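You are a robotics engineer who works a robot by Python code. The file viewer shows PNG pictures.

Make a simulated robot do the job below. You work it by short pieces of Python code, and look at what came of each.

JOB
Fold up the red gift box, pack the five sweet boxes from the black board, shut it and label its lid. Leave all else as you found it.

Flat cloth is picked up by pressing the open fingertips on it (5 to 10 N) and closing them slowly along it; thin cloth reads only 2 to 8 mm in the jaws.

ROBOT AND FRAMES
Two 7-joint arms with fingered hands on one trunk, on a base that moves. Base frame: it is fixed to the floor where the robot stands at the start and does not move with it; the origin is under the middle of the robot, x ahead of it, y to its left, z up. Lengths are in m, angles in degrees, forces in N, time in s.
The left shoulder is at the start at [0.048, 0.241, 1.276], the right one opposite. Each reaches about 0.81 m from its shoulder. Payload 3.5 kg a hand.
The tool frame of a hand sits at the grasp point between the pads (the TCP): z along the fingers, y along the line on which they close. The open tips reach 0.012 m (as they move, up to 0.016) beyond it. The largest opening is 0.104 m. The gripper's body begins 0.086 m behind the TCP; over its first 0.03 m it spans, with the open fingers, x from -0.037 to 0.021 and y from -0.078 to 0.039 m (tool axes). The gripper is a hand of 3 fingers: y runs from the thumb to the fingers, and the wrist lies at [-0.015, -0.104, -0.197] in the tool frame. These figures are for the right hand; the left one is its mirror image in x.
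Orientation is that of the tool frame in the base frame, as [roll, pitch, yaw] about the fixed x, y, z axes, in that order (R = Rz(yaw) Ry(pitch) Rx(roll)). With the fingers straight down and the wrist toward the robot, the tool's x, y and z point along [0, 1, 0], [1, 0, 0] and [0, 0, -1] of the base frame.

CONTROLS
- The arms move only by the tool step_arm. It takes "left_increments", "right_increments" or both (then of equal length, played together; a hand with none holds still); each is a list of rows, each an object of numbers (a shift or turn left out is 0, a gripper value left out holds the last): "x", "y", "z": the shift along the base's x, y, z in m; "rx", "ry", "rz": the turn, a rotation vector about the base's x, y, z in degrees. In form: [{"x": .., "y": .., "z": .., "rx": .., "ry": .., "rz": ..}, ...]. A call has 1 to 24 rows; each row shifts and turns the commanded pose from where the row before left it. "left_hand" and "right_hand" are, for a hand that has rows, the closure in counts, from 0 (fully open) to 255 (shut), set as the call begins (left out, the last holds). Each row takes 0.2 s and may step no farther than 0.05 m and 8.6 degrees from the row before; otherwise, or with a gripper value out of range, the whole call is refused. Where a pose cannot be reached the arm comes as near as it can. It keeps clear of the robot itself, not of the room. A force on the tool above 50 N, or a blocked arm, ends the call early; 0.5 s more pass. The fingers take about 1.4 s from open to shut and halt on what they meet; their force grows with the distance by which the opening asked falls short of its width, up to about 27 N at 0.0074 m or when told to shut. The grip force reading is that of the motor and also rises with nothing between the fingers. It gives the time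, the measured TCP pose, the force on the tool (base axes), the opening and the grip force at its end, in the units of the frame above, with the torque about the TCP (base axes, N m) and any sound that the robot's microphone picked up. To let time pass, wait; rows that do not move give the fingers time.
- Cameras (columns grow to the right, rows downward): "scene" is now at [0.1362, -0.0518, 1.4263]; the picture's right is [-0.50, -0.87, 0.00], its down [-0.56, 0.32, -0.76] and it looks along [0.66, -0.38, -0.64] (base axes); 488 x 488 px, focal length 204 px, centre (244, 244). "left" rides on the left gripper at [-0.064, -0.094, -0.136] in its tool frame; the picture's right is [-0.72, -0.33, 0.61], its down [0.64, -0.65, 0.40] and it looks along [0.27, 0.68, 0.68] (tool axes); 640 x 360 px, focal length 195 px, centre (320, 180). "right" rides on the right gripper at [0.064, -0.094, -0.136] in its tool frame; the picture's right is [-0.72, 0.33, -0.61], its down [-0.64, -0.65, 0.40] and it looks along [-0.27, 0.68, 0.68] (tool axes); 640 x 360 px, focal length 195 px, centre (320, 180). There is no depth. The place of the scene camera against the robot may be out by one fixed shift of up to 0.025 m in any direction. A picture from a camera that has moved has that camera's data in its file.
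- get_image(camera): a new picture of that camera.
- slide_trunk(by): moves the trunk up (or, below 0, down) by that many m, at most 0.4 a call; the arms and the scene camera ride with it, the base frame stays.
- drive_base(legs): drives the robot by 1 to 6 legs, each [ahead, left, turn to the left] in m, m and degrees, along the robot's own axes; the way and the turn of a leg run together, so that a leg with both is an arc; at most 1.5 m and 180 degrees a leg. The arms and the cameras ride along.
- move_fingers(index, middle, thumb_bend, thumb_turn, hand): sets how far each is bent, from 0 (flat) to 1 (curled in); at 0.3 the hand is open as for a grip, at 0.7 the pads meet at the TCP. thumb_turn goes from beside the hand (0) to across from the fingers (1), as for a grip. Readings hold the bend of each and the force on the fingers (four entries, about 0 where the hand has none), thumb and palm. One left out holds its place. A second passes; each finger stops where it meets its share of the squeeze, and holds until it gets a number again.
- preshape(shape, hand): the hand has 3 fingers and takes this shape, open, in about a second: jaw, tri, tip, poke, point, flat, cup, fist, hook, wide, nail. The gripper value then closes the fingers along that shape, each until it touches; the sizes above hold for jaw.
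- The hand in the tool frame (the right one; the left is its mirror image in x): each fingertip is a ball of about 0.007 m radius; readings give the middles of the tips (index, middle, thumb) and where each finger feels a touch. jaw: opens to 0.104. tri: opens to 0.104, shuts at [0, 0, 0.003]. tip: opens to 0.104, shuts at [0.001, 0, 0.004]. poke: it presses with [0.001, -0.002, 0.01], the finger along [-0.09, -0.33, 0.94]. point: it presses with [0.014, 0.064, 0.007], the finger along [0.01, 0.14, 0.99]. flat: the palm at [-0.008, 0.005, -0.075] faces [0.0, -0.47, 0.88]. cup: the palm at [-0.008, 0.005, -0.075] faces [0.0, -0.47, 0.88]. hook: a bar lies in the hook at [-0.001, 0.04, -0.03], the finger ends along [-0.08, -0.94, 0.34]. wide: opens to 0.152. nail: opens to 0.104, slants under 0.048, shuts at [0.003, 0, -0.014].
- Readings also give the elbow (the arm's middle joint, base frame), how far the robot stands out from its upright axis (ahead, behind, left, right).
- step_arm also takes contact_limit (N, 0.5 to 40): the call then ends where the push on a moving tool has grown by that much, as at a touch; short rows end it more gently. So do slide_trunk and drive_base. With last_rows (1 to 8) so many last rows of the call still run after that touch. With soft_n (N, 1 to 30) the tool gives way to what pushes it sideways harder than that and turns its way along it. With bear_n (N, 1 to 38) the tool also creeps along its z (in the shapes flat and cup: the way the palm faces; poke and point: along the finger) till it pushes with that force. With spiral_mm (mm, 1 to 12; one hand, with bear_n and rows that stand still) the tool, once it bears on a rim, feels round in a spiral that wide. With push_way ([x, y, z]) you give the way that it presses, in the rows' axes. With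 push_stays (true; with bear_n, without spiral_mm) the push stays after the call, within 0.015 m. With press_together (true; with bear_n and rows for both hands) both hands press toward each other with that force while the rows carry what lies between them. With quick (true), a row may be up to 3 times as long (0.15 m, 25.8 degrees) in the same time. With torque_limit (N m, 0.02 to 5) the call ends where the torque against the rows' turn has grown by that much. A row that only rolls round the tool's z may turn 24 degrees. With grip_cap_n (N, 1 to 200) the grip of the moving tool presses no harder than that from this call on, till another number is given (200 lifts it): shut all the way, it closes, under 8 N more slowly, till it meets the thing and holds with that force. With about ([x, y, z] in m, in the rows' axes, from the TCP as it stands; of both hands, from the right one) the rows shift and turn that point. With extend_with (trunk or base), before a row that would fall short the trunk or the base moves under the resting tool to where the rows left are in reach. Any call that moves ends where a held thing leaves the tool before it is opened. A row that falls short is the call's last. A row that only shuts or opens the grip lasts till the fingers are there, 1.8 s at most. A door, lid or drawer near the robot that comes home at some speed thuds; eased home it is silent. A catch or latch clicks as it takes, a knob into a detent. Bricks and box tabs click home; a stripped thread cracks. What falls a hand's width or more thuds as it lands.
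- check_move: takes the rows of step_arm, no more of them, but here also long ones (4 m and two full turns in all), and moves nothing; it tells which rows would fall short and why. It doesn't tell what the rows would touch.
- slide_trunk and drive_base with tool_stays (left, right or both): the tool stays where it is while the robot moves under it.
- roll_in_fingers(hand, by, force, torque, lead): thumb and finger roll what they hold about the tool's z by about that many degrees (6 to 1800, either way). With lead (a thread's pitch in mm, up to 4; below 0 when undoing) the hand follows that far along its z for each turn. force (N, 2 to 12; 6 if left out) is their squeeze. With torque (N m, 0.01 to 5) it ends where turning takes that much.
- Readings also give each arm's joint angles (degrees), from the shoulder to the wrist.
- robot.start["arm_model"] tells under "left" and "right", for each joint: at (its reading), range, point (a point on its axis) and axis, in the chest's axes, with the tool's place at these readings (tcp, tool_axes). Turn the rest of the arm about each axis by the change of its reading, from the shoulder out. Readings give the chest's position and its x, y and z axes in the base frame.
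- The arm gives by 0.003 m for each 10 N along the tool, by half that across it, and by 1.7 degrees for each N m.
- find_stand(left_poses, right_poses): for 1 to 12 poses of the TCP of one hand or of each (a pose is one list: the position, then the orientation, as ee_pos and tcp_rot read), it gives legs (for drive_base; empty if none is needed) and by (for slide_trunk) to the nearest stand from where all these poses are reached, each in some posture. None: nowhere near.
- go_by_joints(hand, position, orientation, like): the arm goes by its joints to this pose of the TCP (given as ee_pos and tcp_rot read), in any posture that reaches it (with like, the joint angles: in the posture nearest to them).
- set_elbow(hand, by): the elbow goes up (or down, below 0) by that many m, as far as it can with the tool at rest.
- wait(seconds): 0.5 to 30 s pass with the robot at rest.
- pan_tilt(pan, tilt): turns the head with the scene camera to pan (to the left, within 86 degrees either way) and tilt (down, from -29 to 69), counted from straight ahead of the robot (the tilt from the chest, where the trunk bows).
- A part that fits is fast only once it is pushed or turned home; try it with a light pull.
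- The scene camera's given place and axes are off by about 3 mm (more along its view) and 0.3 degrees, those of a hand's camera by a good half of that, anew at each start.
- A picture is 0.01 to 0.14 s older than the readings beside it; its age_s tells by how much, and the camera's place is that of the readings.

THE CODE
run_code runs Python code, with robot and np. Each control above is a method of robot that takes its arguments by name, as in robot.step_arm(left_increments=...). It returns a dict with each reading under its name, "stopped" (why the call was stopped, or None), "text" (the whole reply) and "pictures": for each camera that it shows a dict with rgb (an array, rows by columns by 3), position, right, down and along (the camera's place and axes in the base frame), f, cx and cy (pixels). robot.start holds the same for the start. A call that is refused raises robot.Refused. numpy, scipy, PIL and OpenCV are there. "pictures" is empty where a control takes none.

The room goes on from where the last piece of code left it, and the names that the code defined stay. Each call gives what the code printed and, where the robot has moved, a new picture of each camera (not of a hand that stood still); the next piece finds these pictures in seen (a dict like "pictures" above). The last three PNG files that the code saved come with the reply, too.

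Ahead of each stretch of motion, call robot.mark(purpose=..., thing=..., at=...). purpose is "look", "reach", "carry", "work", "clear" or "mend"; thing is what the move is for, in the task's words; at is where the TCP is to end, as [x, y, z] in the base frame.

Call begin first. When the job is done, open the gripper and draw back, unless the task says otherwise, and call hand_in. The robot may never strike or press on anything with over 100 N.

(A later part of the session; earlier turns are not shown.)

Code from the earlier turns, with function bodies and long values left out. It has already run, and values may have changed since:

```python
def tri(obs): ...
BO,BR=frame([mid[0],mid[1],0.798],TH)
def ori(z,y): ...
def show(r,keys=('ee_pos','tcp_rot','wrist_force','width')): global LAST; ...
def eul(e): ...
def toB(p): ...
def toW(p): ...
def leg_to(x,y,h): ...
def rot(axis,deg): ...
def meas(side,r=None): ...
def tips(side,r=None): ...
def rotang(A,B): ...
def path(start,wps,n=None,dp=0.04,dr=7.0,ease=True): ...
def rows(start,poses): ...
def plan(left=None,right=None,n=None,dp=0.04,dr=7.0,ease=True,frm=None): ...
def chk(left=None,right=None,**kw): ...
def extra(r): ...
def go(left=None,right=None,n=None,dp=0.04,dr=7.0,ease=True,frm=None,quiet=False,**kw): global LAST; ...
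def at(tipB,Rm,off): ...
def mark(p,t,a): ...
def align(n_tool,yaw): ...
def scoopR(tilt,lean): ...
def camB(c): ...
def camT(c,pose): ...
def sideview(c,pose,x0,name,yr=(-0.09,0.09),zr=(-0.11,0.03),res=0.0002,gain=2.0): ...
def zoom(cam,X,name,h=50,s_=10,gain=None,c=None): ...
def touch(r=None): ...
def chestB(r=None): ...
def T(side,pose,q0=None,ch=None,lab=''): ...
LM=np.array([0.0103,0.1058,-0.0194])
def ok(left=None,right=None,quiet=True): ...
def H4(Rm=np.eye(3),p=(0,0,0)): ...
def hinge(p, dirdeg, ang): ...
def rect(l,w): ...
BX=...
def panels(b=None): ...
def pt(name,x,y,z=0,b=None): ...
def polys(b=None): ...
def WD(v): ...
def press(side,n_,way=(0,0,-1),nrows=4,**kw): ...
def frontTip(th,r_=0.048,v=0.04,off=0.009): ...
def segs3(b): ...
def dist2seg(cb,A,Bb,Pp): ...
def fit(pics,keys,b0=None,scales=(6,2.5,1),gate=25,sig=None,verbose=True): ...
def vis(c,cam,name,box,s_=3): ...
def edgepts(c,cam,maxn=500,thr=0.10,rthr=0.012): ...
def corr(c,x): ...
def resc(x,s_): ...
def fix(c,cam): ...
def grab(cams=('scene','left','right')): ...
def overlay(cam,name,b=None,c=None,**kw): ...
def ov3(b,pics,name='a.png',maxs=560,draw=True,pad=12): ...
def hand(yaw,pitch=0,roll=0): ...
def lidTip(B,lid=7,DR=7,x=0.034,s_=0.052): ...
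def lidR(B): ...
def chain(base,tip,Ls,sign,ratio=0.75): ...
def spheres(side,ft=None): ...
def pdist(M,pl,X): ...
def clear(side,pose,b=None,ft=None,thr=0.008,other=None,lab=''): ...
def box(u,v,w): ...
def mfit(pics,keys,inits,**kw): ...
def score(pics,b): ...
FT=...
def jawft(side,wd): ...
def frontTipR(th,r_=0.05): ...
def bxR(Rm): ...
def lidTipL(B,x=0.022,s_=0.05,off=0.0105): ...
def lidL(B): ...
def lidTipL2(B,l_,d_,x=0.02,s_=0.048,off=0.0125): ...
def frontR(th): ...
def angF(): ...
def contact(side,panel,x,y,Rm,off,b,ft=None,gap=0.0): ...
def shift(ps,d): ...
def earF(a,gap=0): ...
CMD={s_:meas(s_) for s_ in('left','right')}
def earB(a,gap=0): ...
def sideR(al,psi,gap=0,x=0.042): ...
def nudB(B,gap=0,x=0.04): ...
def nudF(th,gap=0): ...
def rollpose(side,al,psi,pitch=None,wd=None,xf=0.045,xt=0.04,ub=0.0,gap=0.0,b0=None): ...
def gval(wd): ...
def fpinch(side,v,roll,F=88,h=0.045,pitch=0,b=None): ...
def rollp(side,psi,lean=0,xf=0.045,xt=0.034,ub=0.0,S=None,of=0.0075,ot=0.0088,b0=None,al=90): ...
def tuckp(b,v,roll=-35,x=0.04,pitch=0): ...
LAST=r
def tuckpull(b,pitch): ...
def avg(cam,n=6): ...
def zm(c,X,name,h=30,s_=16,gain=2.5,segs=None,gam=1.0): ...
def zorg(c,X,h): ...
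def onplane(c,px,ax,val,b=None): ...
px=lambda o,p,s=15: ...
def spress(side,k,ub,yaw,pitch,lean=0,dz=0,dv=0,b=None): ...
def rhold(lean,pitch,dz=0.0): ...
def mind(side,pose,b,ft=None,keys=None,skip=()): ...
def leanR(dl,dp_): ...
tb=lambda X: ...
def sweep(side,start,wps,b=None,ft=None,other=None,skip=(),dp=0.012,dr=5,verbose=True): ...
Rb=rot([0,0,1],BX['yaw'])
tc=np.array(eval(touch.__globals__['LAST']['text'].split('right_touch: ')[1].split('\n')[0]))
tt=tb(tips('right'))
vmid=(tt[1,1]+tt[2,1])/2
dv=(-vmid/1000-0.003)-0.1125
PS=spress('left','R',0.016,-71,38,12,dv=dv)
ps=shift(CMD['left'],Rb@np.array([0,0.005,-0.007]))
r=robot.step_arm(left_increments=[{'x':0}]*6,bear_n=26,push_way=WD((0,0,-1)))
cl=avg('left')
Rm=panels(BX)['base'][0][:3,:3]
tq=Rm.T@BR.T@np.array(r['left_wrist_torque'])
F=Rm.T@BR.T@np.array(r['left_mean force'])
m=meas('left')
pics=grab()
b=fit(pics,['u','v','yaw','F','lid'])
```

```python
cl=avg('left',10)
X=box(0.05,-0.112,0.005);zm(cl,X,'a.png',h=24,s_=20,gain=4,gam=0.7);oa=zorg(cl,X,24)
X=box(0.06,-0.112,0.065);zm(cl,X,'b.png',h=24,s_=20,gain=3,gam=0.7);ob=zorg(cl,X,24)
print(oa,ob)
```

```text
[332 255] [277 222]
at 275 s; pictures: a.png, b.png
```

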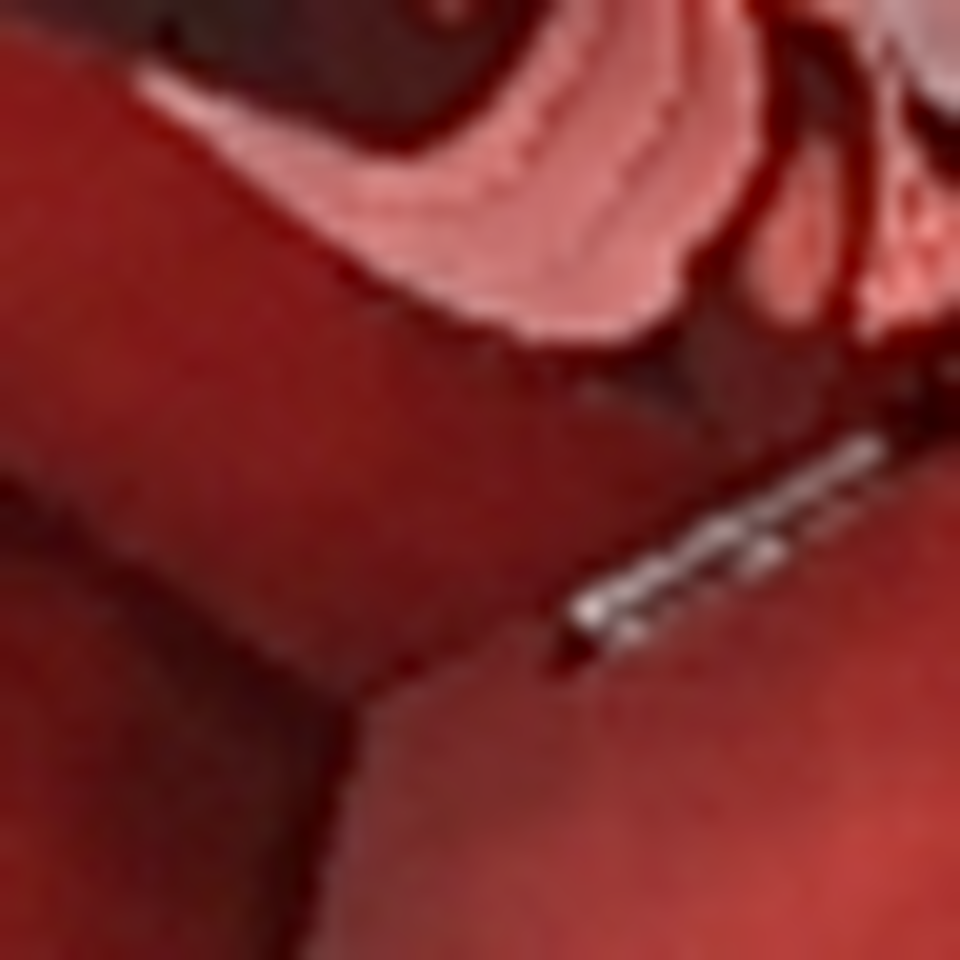

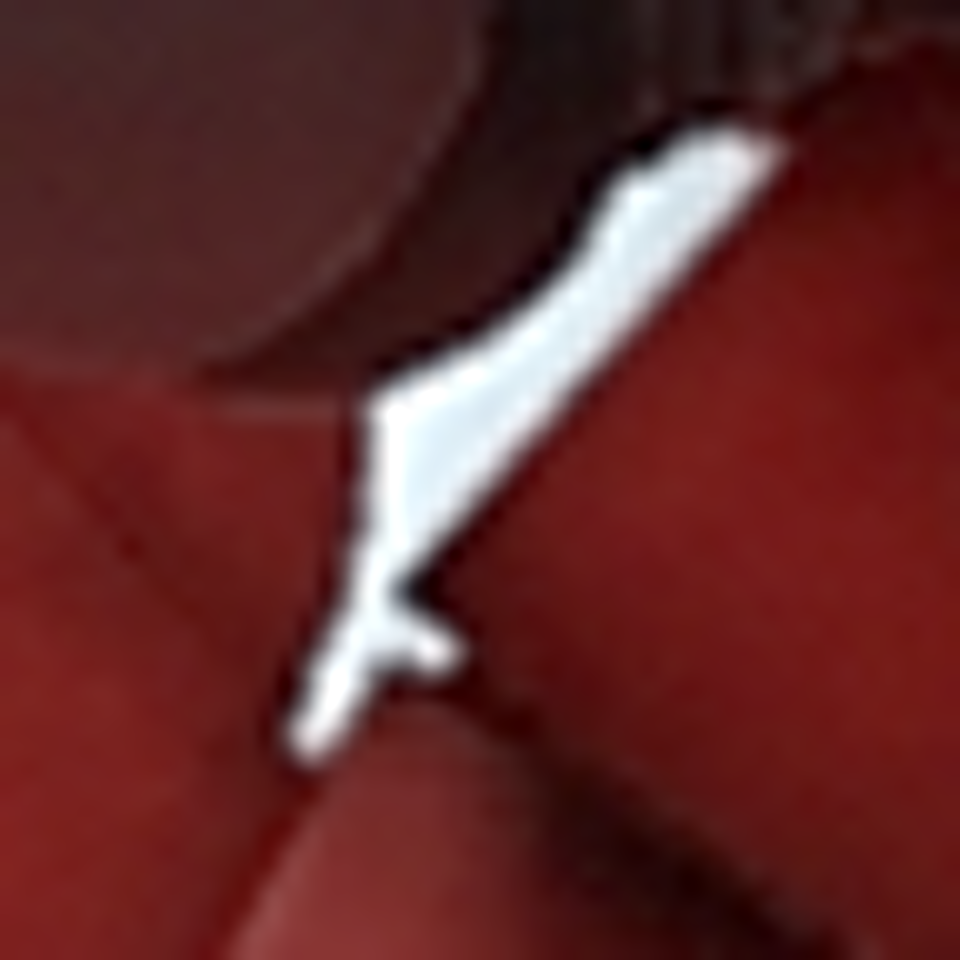

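```python
for nm,p in(('corner floor',(350,710)),('bottom edge a',(400,675)),('bottom edge b',(520,605)),('tab rear',(575,615)),('tab front',(885,445)),('slot near rear',(610,655)),('slot near front',(780,565)),('slot rear dark',(560,665))):
    print(nm,(onplane(cl,px(oa,p,20),2,0)*1000).round(1),(onplane(cl,px(oa,p,20),1,-0.1115)*1000).round(1))
for nm,p in(('ridge rear',(398,590)),('ridge',(790,148)),('ear top',(450,675)),('ear root',(385,672)),('lid hinge',(305,765))):
    print(nm,(onplane(cl,px(ob,p,20),1,-0.1125)*1000).round(1),(onplane(cl,px(ob,p,20),1,-0.116)*1000).round(1),(onplane(cl,px(ob,p,20),1,-0.108)*1000).round(1))
```

```text
corner floor [  69.  -111.4    0. ] [  69.1 -111.5   -0.1]
bottom edge a [  64.8 -111.7    0. ] [  64.5 -111.5    0.2]
bottom edge b [  54.7 -111.6    0. ] [  54.6 -111.5    0.1]
tab rear [  49.5 -109.     0. ] [  52.7 -111.5   -1.8]
tab front [  27.1 -108.3    0. ] [  30.5 -111.5   -2.3]
slot near rear [  45.8 -105.5    0. ] [  53.5 -111.5   -4.5]
slot near front [  33.5 -105.1    0. ] [  41.1 -111.5   -4.8]
slot rear dark [  49.9 -106.6    0. ] [  56.4 -111.5   -3.6]
ridge rear [  71.6 -112.5   64.9] [  76.7 -116.    64.3] [  65.2 -108.    65.6]
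ridge [  28.6 -112.5   65.2] [  32.4 -116.    64.6] [  23.8 -108.    65.9]
ear top [  74.7 -112.5   60. ] [  79.8 -116.    59.3] [  68.1 -108.    60.9]
ear root [  77.9 -112.5   62.5] [  83.1 -116.    61.9] [  71.2 -108.    63.4]
lid hinge [  88.8 -112.5   62.3] [  94.3 -116.    61.6] [  81.7 -108.    63.1]
at 275 s; pictures: none, as the robot has not moved
```

```python
m=meas('left');cpt=pt('base',0.016,-0.1125,0.067)
ab=BR@(cpt-m[0]);rv2=BR@Rb@np.array([-1.4,0.9,0])
r=robot.step_arm(left_increments=[{'rx':rv2[0],'ry':rv2[1],'rz':rv2[2]}]*6+[{'x':0}]*3,bear_n=34,push_way=WD((0,0,-1)),about=ab.tolist());extra(r);show(r);touch(r);CMD['left']=meas('left')
def fline(side,r=None):
    r=LAST if r is None else r;Rm=panels(BX)['base'][0][:3,:3];tq=Rm.T@BR.T@np.array(r[side+'_wrist_torque']);F=Rm.T@BR.T@np.array(r[side+'_wrist_force'])
    print('F',F.round(1),'line',(tb(meas(side,r)[0])+1000*np.cross(F,tq)/(F@F)).round(1))
fline('left');print(tb(tips('left')))
cl=avg('left',10)
X=box(0.05,-0.112,0.005);zm(cl,X,'a.png',h=24,s_=20,gain=4,gam=0.7);oa=zorg(cl,X,24)
X=box(0.06,-0.112,0.065);zm(cl,X,'b.png',h=24,s_=20,gain=3,gam=0.7);ob=zorg(cl,X,24)
```

```text
>> left joints allow a turn about the tool's z of: [250.0, -140.0]
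  >> heard: click, click
  >> stops so far: 1, the hardest at 79 N
t 276.5 stopped: None
L B [-0.0432 -0.0171  0.0647] z [ 0.4  -0.65 -0.65] y [ 0.27 -0.59  0.76] F [-4.4  2.6 31.6] w 0.0 ff [0.0, 0.0, 0.1, 0.0, 64.0, 0.1] q [  51.   31. -100.   80.   60.   31.  -10.]
R B [-0.0702 -0.0132  0.0171] z [ 0.63  0.17 -0.75] y [0.03 0.97 0.25] F [ 2.3 -1.2  0.4] w 0.0072 ff [11.5, 3.9, 0.0, 0.1, 9.8, 0.1] q [ 21.  29. -60.  97.  26. -18. -40.]
['left_touch: [-, -, [0.001, 0.0044, -0.0092]]', 'right_touch: [[0.0065, 0.0052, 0.0073], [-0.0121, 0.0073, 0.004], [-0.0026, -0.0049, 0.0025]]']
F [-3.9  3.2 31.6] line [  15.7 -115.4   60. ]
[[  12.3 -129.2   60. ]
 [  32.6 -127.4   64.4]
 [  19.8 -127.4   72.9]]
at 277 s; pictures: scene, left, a.png, b.png
```

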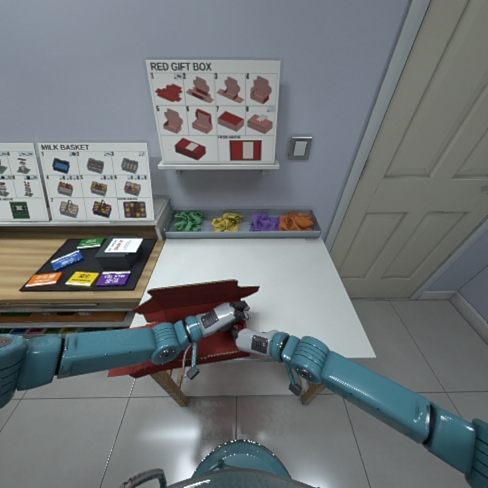

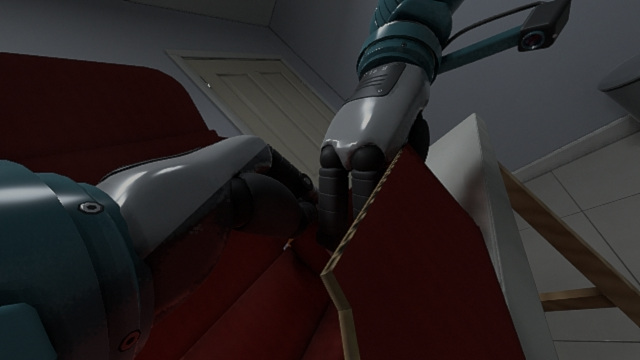

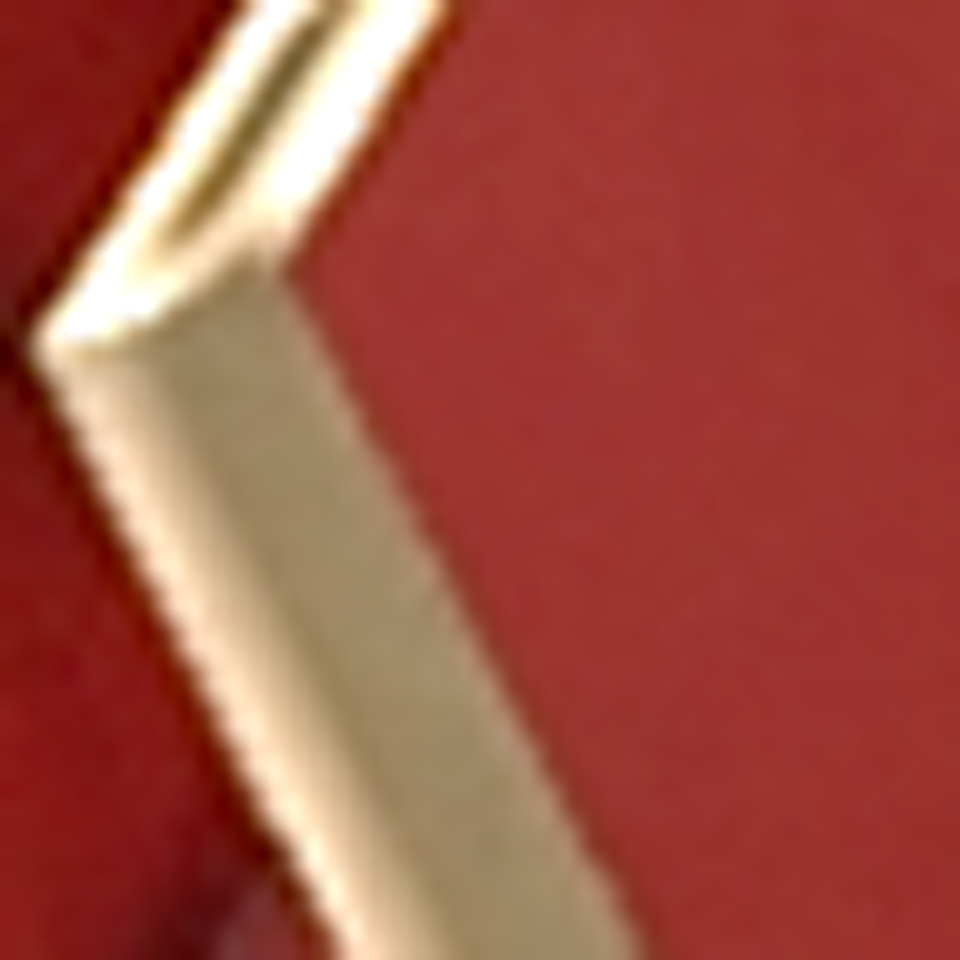

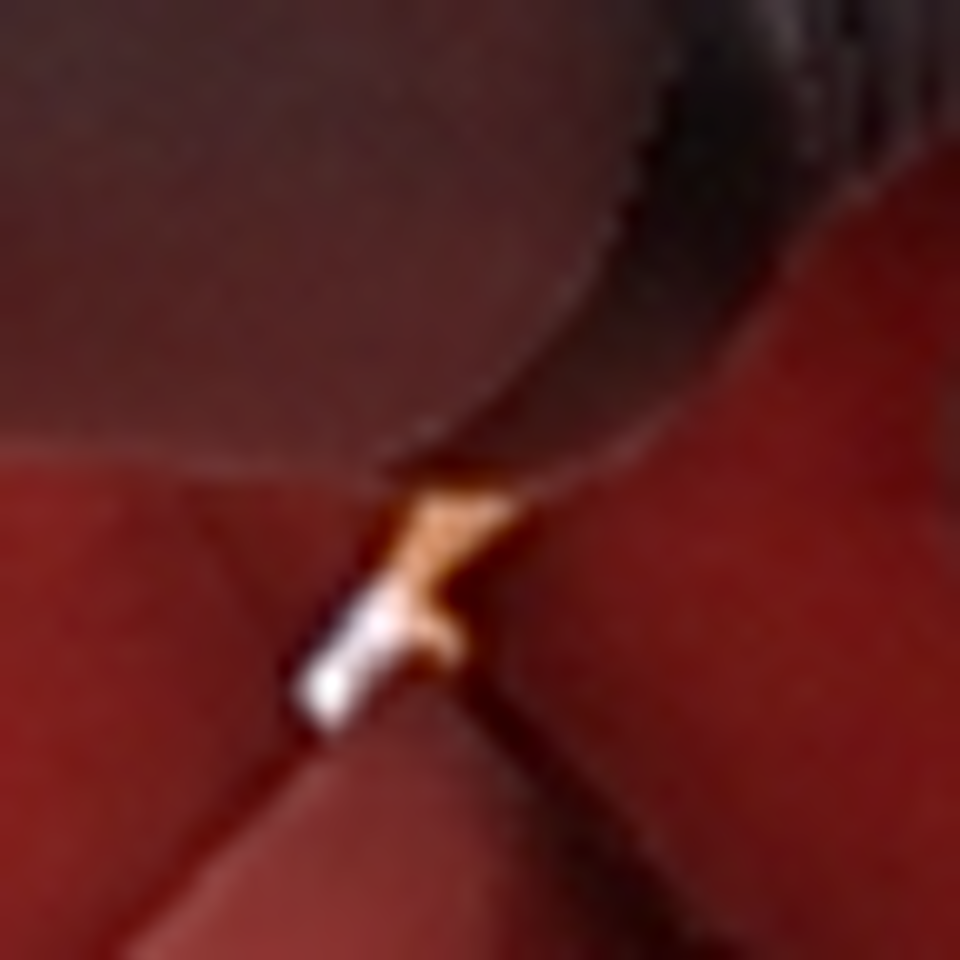

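```python
BX.update(SR=90,IR=90)
m=CMD['left']=meas('left')
up=(m[0]+[-0.006,0.0,0.05],Rb@rot([1,0,0],8)@rot([0,1,0],-5)@Rb.T@m[1])
sweep('left',shift(m,(0,0,0.012)),[up],other=(meas('right'),None),skip=('SR','IR','OR','BR'))
mark('clear','top of the right side wall',up[0])
r=go([shift(m,(0,0,0.016)),up],None,dp=0.014);touch(r);CMD['left']=meas('left')
pics=grab();b=fit(pics,['u','v','yaw','F','lid']);ov3(b,pics,'a.png')
cl=avg('left',6);zm(cl,box(0.02,-0.112,0.04),'b.png',h=50,s_=9,gain=3.5,gam=0.7)
def contact2(side,panel,x,y,Rm,off,b,ft=None,gap=0.0,sg=1,also=()):
    PN=panels(b);M,pl=PN[panel];n=sg*M[:3,2];nm,Pp,rs=spheres(side,ft);off=np.array(off);d=0.12
    while d>-0.03:
        p=(M@[x,y,0,1])[:3]+n*d-Rm@off;X=p+Pp@Rm.T
        D=np.min([pdist(*PN[k],X) for k in (panel,)+tuple(also)],0)-rs;g=D.min()-0.0005-gap
        if g<2e-4: break
        d-=max(g*0.8,2e-4)
    contact2.part=nm[D.argmin()]
    return (p,Rm)
```

```text
[(12, 'F', 'wrist', '1/4'), (14, 'T', 'middle0', '4/4'), (15, 'lid', 'middle0', '3/4'), (17, 'DR', 'middle0', '4/4'), (19, 'other', 'thumb0/middle0', '1/4'), (21, 'FL', 'wrist', '1/4')]
  >> left joints allow a turn about the tool's z of: [260.0, 0.0]
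  >> stops so far: 1, the hardest at 79 N
left err mm [ -1.7   1.6 -18.1] deg 1.4
t 278.0 stopped: None
L B [-0.0509 -0.0155  0.0966] z [ 0.43 -0.53 -0.73] y [ 0.23 -0.72  0.66] F [-0.5 -0.1  0.3] w 0.0 ff [0.0, 0.1, 0.1, 0.1, 0.1, 0.0] q [ 41.  36. -79.  96.  70.   6. -36.]
R B [-0.0694 -0.0131  0.0172] z [ 0.63  0.17 -0.75] y [0.03 0.97 0.24] F [0.2 1.8 2. ] w 0.0073 ff [9.7, 5.1, 0.0, 0.0, 9.6, 0.1] q [ 21.  29. -60.  97.  26. -18. -40.]
['right_touch: [[0.0068, 0.0065, 0.0057], [-0.0119, 0.008, 0.0042], [-0.0014, -0.0042, 0.0025]]']
{'u': -0.0792, 'v': 0.103, 'yaw': 8.7, 'F': 83.7, 'lid': 25.6} inl [0.64, 0.31, 0.3] cost 1401.5
at 278 s; pictures: scene, left, a.png, b.png
```

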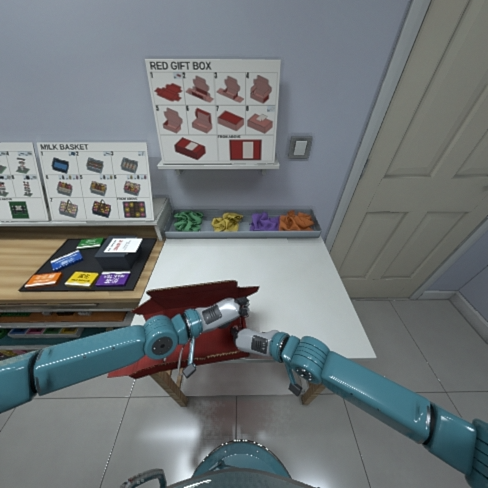

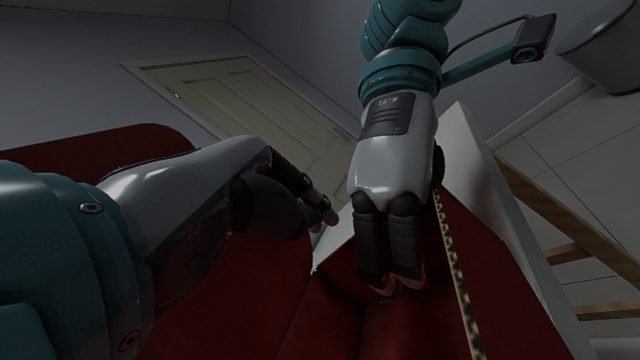

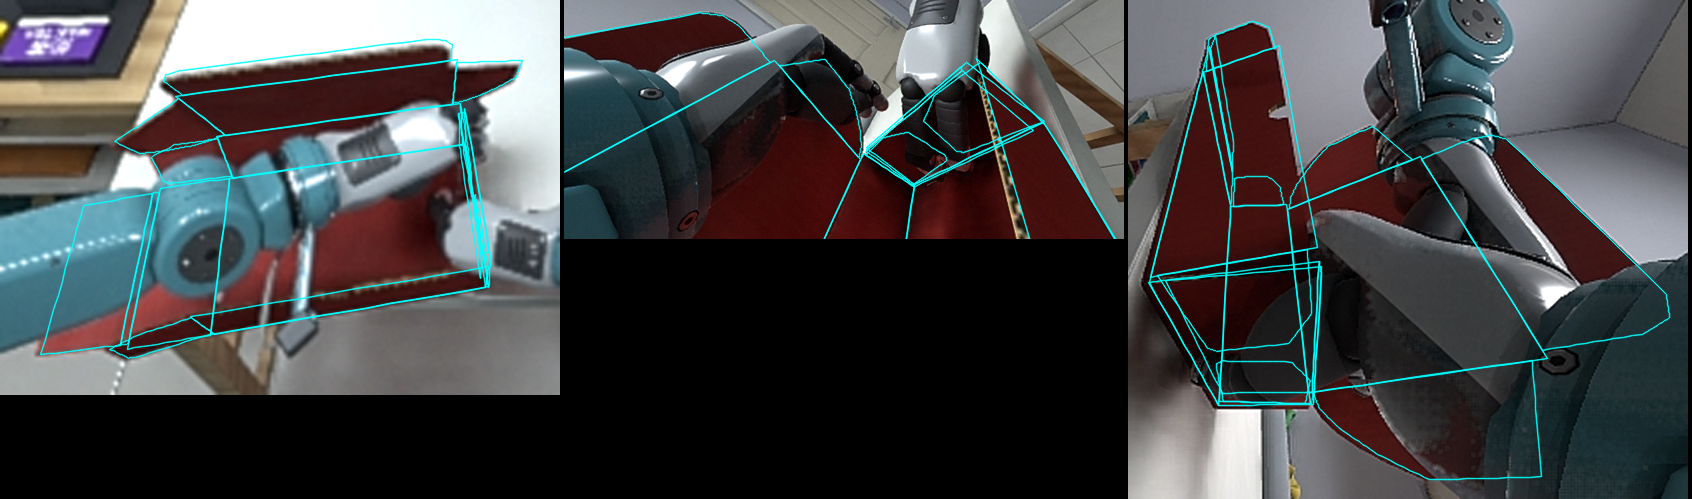

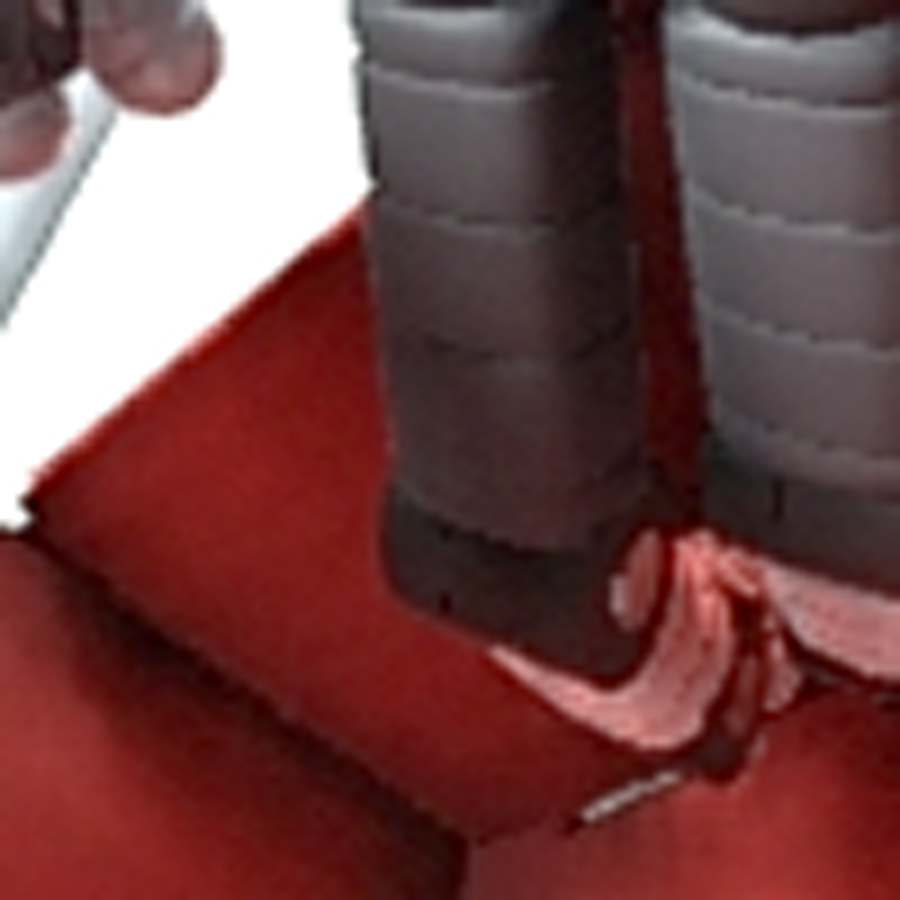

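```python
BX.update(b);BX.update(v=0.102,B=85,lid=24)
def lidpush(l,gap=0,y=-0.03,x=0.105):
    Rm=bxR(hand(np.interp(l,[-40,24],[-40,-52]),np.interp(l,[-40,24],[25,42])))
    return contact2('left','lid',x,y,Rm,[0,0.028,-0.005],dict(BX,lid=l,T=0),FT['shutL'],gap,1,('T',))
prev=None
for l in(24,10,-5,-20,-35):
    ps=lidpush(l);print(l,ps[0].round(3),contact2.part);T('left',ps)
    clear('left',ps,dict(BX,lid=l),FT['shutL'],thr=0.015,other=(meas('right'),None))
pre=lidpush(24,0.012);w1=(np.array([-0.075,0.005,0.13]),bxR(hand(-62,40)))
sweep('left',CMD['left'],[w1,pre],ft=FT['shutL'],other=(meas('right'),None))
print(ok([w1,pre]+[lidpush(l) for l in(10,-5,-20,-35)]))
```

```text
24 [-0.063  0.088  0.14 ] middle0
 [ -1.  31. -25. 117.  53. -19. -28.] e 0.0 0.0 margin 27 elbow [-0.44  0.39  0.21] wrist [-0.22  0.23  0.22]
 [(0, 'T', 'middle0'), (4, 'lid', 'middle1'), (5, 'lid', 'middle0'), (6, 'T', 'middle1'), (6, 'T', 'palm'), (8, 'lid', 'middle2'), (15, 'lid', 'middletip')]
10 [-0.033  0.093  0.151] middle2
 [  3.  27. -22. 116.  44. -29. -19.] e 0.0 0.0 margin 28 elbow [-0.42  0.37  0.2 ] wrist [-0.19  0.23  0.24]
 [(1, 'lid', 'middle1'), (1, 'lid', 'middle2'), (3, 'T', 'middle0'), (3, 'T', 'middle1'), (3, 'lid', 'middletip'), (6, 'lid', 'middle0'), (12, 'T', 'palm')]
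-5 [-0.009  0.097  0.154] middletip
 [  8.  24. -21. 115.  38. -37. -13.] e 0.0 0.0 margin 29 elbow [-0.4   0.36  0.2 ] wrist [-0.16  0.22  0.26]
 [(1, 'lid', 'middle2'), (1, 'lid', 'middletip'), (5, 'lid', 'middle1'), (11, 'T', 'middle1'), (13, 'lid', 'indextip'), (14, 'T', 'middle0'), (15, 'lid', 'index2')]
-20 [0.014 0.101 0.151] middletip
 [ 13.  22. -22. 111.  33. -43.  -8.] e 0.0 0.0 margin 33 elbow [-0.38  0.34  0.2 ] wrist [-0.14  0.21  0.27]
 [(1, 'lid', 'middletip'), (3, 'lid', 'middle2'), (11, 'lid', 'indextip'), (11, 'lid', 'middle1'), (13, 'lid', 'thumbtip'), (15, 'lid', 'index2')]
-35 [0.035 0.104 0.143] middletip
 [ 17.  19. -23. 107.  29. -47.  -5.] e 0.0 0.0 margin 37 elbow [-0.35  0.33  0.2 ] wrist [-0.12  0.2   0.27]
 [(1, 'lid', 'middletip'), (4, 'lid', 'middle2'), (9, 'lid', 'indextip'), (10, 'lid', 'thumbtip'), (14, 'lid', 'index2')]
[(10, 'T', 'middle0', '11/11'), (15, 'lid', 'middle0', '11/11'), (16, 'SR', 'thumbtip', '1/11'), (17, 'IR', 'thumbtip', '1/11'), (18, 'other', 'thumb1/middle0', '1/11'), (19, 'OR', 'thumbtip', '1/11')]
True
at 278 s; pictures: scene
```

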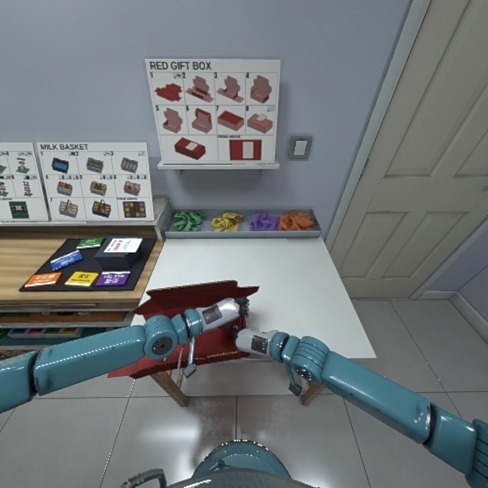

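```python
r=robot.step_arm(right_increments=[{'x':0}]*2,bear_n=12,push_way=WD((0,0,-1)),grip_cap_n=200);extra(r);LAST=r;CMD['right']=meas('right')
LP=[lidpush(l,y=-0.05) for l in(24,10,-5,-20,-38)];pre=lidpush(24,0.012,y=-0.05)
c=sweep('left',CMD['left'],[w1,pre],ft=FT['shutL'],other=(meas('right'),None))
if c>=7 and ok([w1,pre]+LP):
    mark('work','lid of the red gift box',LP[-1][0])
    r=go([w1,pre]+LP,None,dp=0.018,dr=5);touch(r)
pics=grab();b=mfit(pics,['u','v','yaw','F','B','lid','T'],[dict(lid=-35),dict(lid=-28,yaw=4,u=-0.07,B=83)]);ov3(b,pics,'a.png')
```

```text
>> right joints allow a turn about the tool's z of: [50.0, -100.0]
  >> stops so far: 1, the hardest at 79 N
[(10, 'T', 'middle0', '9/9'), (15, 'lid', 'middle0', '9/9'), (16, 'SR', 'thumbtip', '1/9'), (17, 'IR', 'thumbtip', '1/9'), (19, 'OR', 'thumbtip', '1/9'), (19, 'other', 'thumb1/middle0', '1/9')]
  >> left joints allow a turn about the tool's z of: [210.0, -20.0]
  >> stops so far: 1, the hardest at 79 N
left err mm [-0.4  0.3  2.2] deg 0.2
t 282.1 stopped: None
L B [0.0418 0.0855 0.1425] z [ 0.36 -0.23 -0.9 ] y [ 0.77 -0.47  0.43] F [-1.   0.   1.6] w 0.0 ff [0.0, 0.1, 0.1, 0.0, 0.1, 0.0] q [ 18.  13. -21. 105.  26. -50.  -8.]
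R B [-0.07   -0.0127  0.0156] z [ 0.64  0.17 -0.75] y [0.03 0.97 0.25] F [-0.5  0.2  8.8] w 0.0064 ff [20.6, 9.0, 0.0, 0.1, 25.6, 1.7] q [ 21.  29. -60.  96.  26. -17. -40.]
['right_touch: [[0.0042, 0.0055, 0.0043], [-0.0125, 0.0083, 0.0038], [-0.0038, -0.0039, 0.0014]]']
{'u': -0.0786, 'v': 0.1016, 'yaw': 8.4, 'F': 84.3, 'B': 85.4, 'lid': -38.3, 'T': -13.1} [1308, 1331, 1469]
{'u': -0.0793, 'v': 0.1057, 'yaw': 8.1, 'F': 86.6, 'B': 66.2, 'lid': -3.4, 'T': -91.2} [1005, 1598, 1177]
at 282 s; pictures: scene, left, a.png
```

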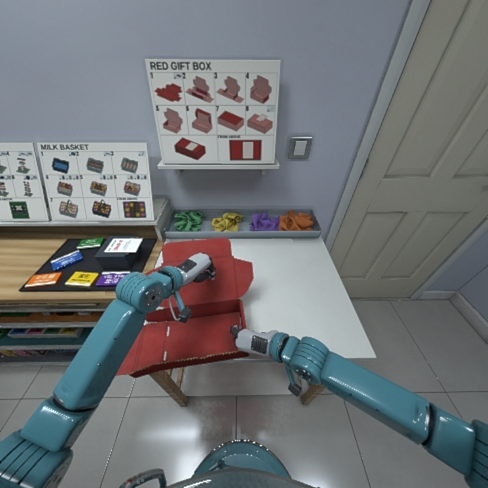

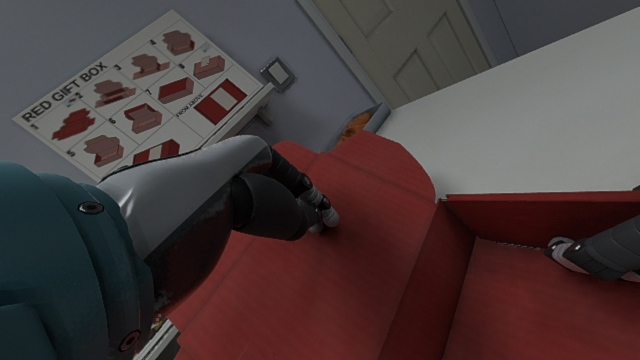

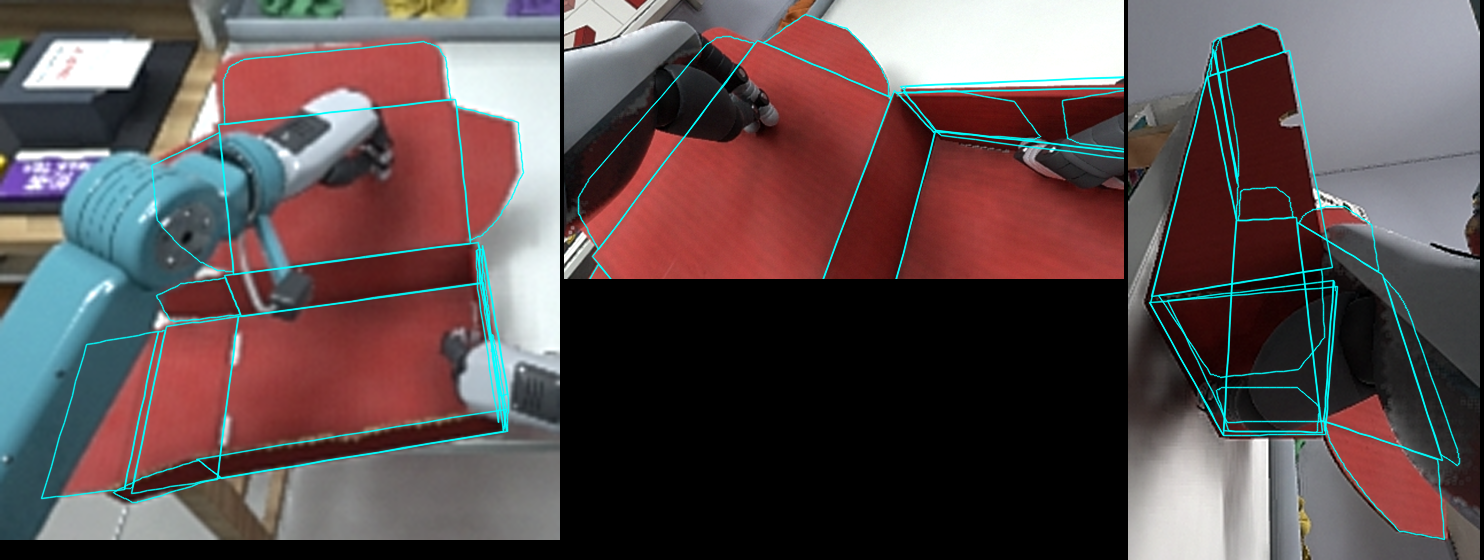

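```python
BX.update(b);BX.update(T=-3)
def earFL(a,gap=0,b0=None):
    b0=BX if b0 is None else b0
    Rm=hand(b0['yaw']-np.interp(a,[-10,60,135,165],[60,70,85,95]),np.interp(a,[-10,60,135,165],[-5,-15,-25,-32]))
    return contact('left','FL',np.interp(a,[0,90,135],[0.048,0.052,0.056]),0.036,Rm,LM,dict(b0,FL=a),FT['flatL'],gap)
def earBL(a,gap=0,b0=None):
    b0=BX if b0 is None else b0
    Rm=hand(b0['yaw']-np.interp(a,[0,45,90,150,165],[92,80,60,38,30]),np.interp(a,[0,45,150,165],[0,-4,-12,-16]))
    return contact('left','BL',np.interp(a,[0,45,90,150],[0.043,0.04,0.04,0.05]),-0.036,Rm,LM,dict(b0,BL=a),FT['flatL'],gap)
def sideL(al,psi,gap=0,x=0.042,b0=None):
    b0=BX if b0 is None else b0
    be=al+psi
    Rm=hand(-np.interp(be,[20,45,90,135],[34,48,62,70]),np.interp(be,[20,45,90,135,180,215],[40,38,26,6,-15,-30]))
    bb=dict(b0,OL=al,SL=psi/2,IL=psi/2)
    return contact('left','IL',x,-np.interp(be,[20,60,110],[-0.032,-0.015,0.008]),Rm,LM,bb,FT['flatL'],gap),bb
for b0 in(dict(BX,lid=0,u=-0.066,v=0.07,yaw=6.5),):
    RHold=fpinch('right',-0.005,22,F=84,h=0.043,b=b0);T('right',RHold,lab='hold')
    for a in(-10,40,90,135,160):
        ps=earFL(a,0,b0);T('left',ps,lab=f'F{a}');clear('left',ps,dict(b0,FL=a),FT['flatL'],thr=0.01,other=(RHold,FT['shutR']))
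    for a in(0,45,90,135,160):
        ps=earBL(a,0,b0);T('left',ps,lab=f'B{a}');clear('left',ps,dict(b0,BL=a,FL=85),FT['flatL'],thr=0.01,other=(RHold,FT['shutR']))
    for al,psi in((12,10),(30,25),(55,40),(75,55)):
        ps,bb=sideL(al,psi,b0=dict(b0,FL=85,BL=85));T('left',ps,lab=f'S{al}');clear('left',ps,bb,FT['flatL'],thr=0.01,other=(RHold,FT['shutR']))
```

```text
hold [  2.   1. -42. 109.  -8. -64.  44.] e 0.0 0.0 margin 24 elbow [-0.44 -0.23  0.18] wrist [-0.23 -0.03  0.23]
F-10 [-33.  62.  -5. 124.  59. -41. -28.] e 0.0 0.0 margin 20 elbow [-0.51  0.51  0.35] wrist [-0.3   0.37  0.23]
 [(1, 'FL', 'middle2'), (1, 'FL', 'middletip'), (7, 'FL', 'middle1')]
F40 [ -8.  62. -17. 119.  64. -58. -32.] e 0.0 0.0 margin 25 elbow [-0.45  0.5   0.33] wrist [-0.22  0.37  0.26]
 [(1, 'FL', 'middletip'), (2, 'FL', 'middle2')]
F90 [ 18.  56. -35. 113.  62. -73. -32.] e 0.0 0.0 margin 31 elbow [-0.38  0.48  0.31] wrist [-0.16  0.32  0.28]
 [(1, 'FL', 'middletip'), (2, 'FL', 'index2'), (2, 'FL', 'middle2'), (4, 'FL', 'indextip'), (8, 'FL', 'index1')]
F135 [ 35.  51. -51. 110.  61. -80. -32.] e 0.0 0.0 margin 34 elbow [-0.32  0.46  0.31] wrist [-0.13  0.27  0.29]
 [(1, 'FL', 'index2'), (2, 'FL', 'indextip'), (8, 'FL', 'index1')]
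F160 [ 46.  46. -63. 109.  60. -85. -32.] e 0.0 0.0 margin 30 elbow [-0.28  0.44  0.32] wrist [-0.12  0.23  0.3 ]
 [(1, 'FL', 'index2'), (2, 'FL', 'indextip'), (9, 'FL', 'index1')]
B0 [  48.   35.  -37.   40.   88.  -79. -101.] e 0.0 0.0 margin 36 elbow [-0.25  0.4   0.31] wrist [-0.01  0.45  0.21]
 [(1, 'BL', 'index2'), (3, 'BL', 'indextip'), (8, 'BL', 'index1')]
B45 [ 25.  49. -31.  81.  84. -67. -70.] e 0.0 0.0 margin 48 elbow [-0.35  0.46  0.29] wrist [-0.09  0.42  0.23]
 [(1, 'BL', 'index2'), (1, 'BL', 'indextip')]
B90 [  7.  50. -23. 108.  60. -61. -29.] e 0.0 0.0 margin 36 elbow [-0.41  0.47  0.28] wrist [-0.17  0.34  0.25]
 [(1, 'BL', 'index2'), (1, 'BL', 'indextip'), (3, 'BL', 'middletip'), (5, 'BL', 'middle2'), (10, 'FL', 'index2'), (10, 'FL', 'indextip')]
B135 [  5.  39. -24. 119.  36. -73.  -1.] e 0.0 0.0 margin 25 elbow [-0.41  0.42  0.24] wrist [-0.19  0.26  0.26]
 [(1, 'BL', 'middletip'), (3, 'BL', 'middle2')]
B160 [ 10.  30. -29. 118.  26. -84.  12.] e 0.0 0.0 margin 26 elbow [-0.39  0.38  0.22] wrist [-0.17  0.21  0.27]
 [(1, 'BL', 'middletip'), (3, 'BL', 'middle2')]
S12 [ -0.  54. -61.  66.  36.  54.   8.] e 0.0 0.0 margin 61 elbow [-0.44  0.47  0.28] wrist [-0.35  0.45  0.02]
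 [(1, 'IL', 'index2'), (3, 'IL', 'index1'), (6, 'table', 'indextip'), (7, 'IL', 'middle2'), (8, 'IL', 'middle1'), (8, 'IL', 'middletip'), (9, 'IL', 'indextip')]
S30 [ -13.   26.   19.   76.  110.  -70. -107.] e 0.0 0.0 margin 45 elbow [-0.5   0.38  0.22] wrist [-0.29  0.49  0.09]
 [(1, 'IL', 'index2'), (1, 'IL', 'indextip'), (1, 'IL', 'middletip'), (4, 'IL', 'middle2'), (6, 'IL', 'index1')]
S55 [-10.  44.   2.  92. 106. -61. -87.] e 0.0 0.0 margin 52 elbow [-0.47  0.45  0.26] wrist [-0.21  0.46  0.19]
 [(1, 'IL', 'middletip'), (3, 'IL', 'indextip'), (6, 'IL', 'index2'), (6, 'IL', 'middle2')]
S75 [  5.  55. -17. 104.  91. -57. -61.] e 0.0 0.0 margin 40 elbow [-0.41  0.49  0.3 ] wrist [-0.16  0.4   0.26]
 [(1, 'IL', 'middletip'), (5, 'IL', 'indextip'), (7, 'IL', 'middle2')]
at 282 s; pictures: none, as the robot has not moved
```

```python
R1=[lidpush(-20,y=-0.04),lidpush(0,0.005,y=-0.01),lidpush(14,0.012,y=0.04)]
SB=earBL(-2,0.012);print(SB[0])
stg=(np.array([-0.085,0.33,0.15]),hand(-72,5))
c=sweep('left',R1[-1],[stg],b=dict(BX,lid=12),ft=FT['shutL'],other=(meas('right'),None))
if c>=5 and ok(R1+[stg]):
    mark('reach','left back ear of the red gift box',SB[0])
    r=go(R1+[stg],None,dp=0.03,dr=7)
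pics=grab();b=mfit(pics,['u','v','yaw','F','B','lid','T','DL','FL','BL'],[dict(lid=0),dict(lid=-15),dict(lid=12)]);ov3(b,pics,'a.png')
```

```text
[-0.005   0.3789  0.0164]
[(-10, 'DL', 'middle2', '10/15'), (10, 'lid', 'middle1', '5/15'), (11, 'T', 'middle0', '4/15'), (78, 'B', 'middletip', '6/15'), (81, 'BL', 'middletip', '6/15'), (108, 'F', 'thumb1', '1/15')]
{'u': -0.078, 'v': 0.1065, 'yaw': 9.2, 'F': 85.2, 'B': 88.8, 'lid': -13.5, 'T': 35.3, 'DL': -26.1, 'FL': -5.1, 'BL': -6.9} [1058, 1338, 955]
{'u': -0.0792, 'v': 0.1061, 'yaw': 9.0, 'F': 86.8, 'B': 87.2, 'lid': -17.9, 'T': 22.9, 'DL': -41.2, 'FL': -5.4, 'BL': -8.0} [1058, 1594, 936]
{'u': -0.0776, 'v': 0.1063, 'yaw': 9.1, 'F': 85.1, 'B': 88.7, 'lid': 4.5, 'T': 2.4, 'DL': 3.6, 'FL': -5.9, 'BL': -5.5} [998, 1417, 1037]
at 282 s; pictures: a.png
```

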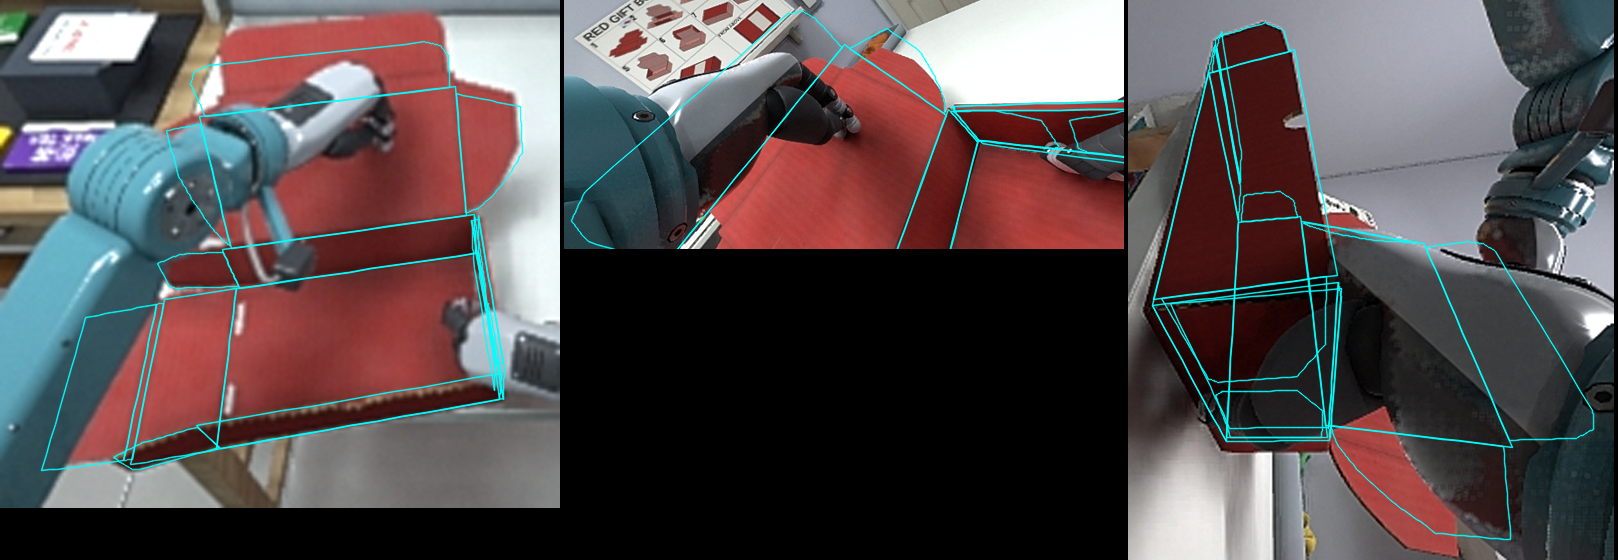

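```python
wA=(np.array([-0.115,0.24,0.14]),hand(-62,25))
stg=(np.array([-0.10,0.41,0.09]),hand(-76,3))
c=sweep('left',R1[-1],[wA,stg],b=dict(BX,lid=12),ft=FT['shutL'],other=(meas('right'),None))
c2=sweep('left',stg,[stg],b=dict(BX,lid=12),ft=FT['flatL'])
if c>=5 and ok(R1+[wA,stg]):
    mark('reach','left back ear of the red gift box',SB[0])
    r=go(R1+[wA,stg],None,dp=0.03,dr=7)
pics=grab();b=mfit(pics,['u','v','yaw','F','B','lid','T','DL','FL','BL'],[dict(lid=0),dict(lid=-15),dict(lid=12)]);ov3(b,pics,'a.png')
```

```text
[(20, 'T', 'middle1', '1/23'), (20, 'lid', 'middle1', '1/23'), (23, 'DL', 'middle1', '12/23'), (80, 'B', 'middletip', '1/23'), (83, 'F', 'thumbtip', '8/23'), (84, 'FL', 'thumbtip', '8/23')]
[(35, 'DL', 'middletip', '1/1'), (67, 'BL', 'middletip', '1/1'), (91, 'lid', 'middletip', '1/1'), (95, 'B', 'middletip', '1/1'), (103, 'IL', 'middletip', '1/1'), (103, 'SL', 'middletip', '1/1')]
  >> left joints allow a turn about the tool's z of: [120.0, -40.0]
  >> stops so far: 1, the hardest at 79 N
left err mm [ 0.4 -0.5  0.5] deg 0.2
t 285.5 stopped: None
L B [-0.0996  0.4095  0.0905] z [ 0.01 -0.05 -1.  ] y [ 0.24 -0.97  0.06] F [ 0.  -0.6 -0.7] w 0.0 ff [0.0, 0.0, 0.0, 0.0, 0.1, 0.1] q [ 17.  63. -21.  81. 106. -72. -85.]
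R B [-0.07   -0.0127  0.0156] z [ 0.64  0.17 -0.75] y [0.03 0.97 0.25] F [-0.3 -0.3  8. ] w 0.0064 ff [20.9, 9.3, 0.0, 0.1, 25.6, 1.6] q [ 21.  29. -60.  96.  26. -17. -40.]
{'u': -0.0781, 'v': 0.1028, 'yaw': 8.5, 'F': 83.5, 'B': 85.0, 'lid': -6.8, 'T': 1.4, 'DL': 18.6, 'FL': -6.3, 'BL': 11.9} [1774, 2162, 1704]
{'u': -0.0781, 'v': 0.1028, 'yaw': 8.5, 'F': 83.5, 'B': 85.1, 'lid': -6.9, 'T': 1.6, 'DL': 18.6, 'FL': -6.3, 'BL': 11.9} [1776, 2164, 1703]
{'u': -0.078, 'v': 0.1027, 'yaw': 8.5, 'F': 83.5, 'B': 84.5, 'lid': -5.4, 'T': -1.2, 'DL': 19.2, 'FL': -6.3, 'BL': 12.6} [1749, 2119, 1748]
at 286 s; pictures: scene, left, a.png
```

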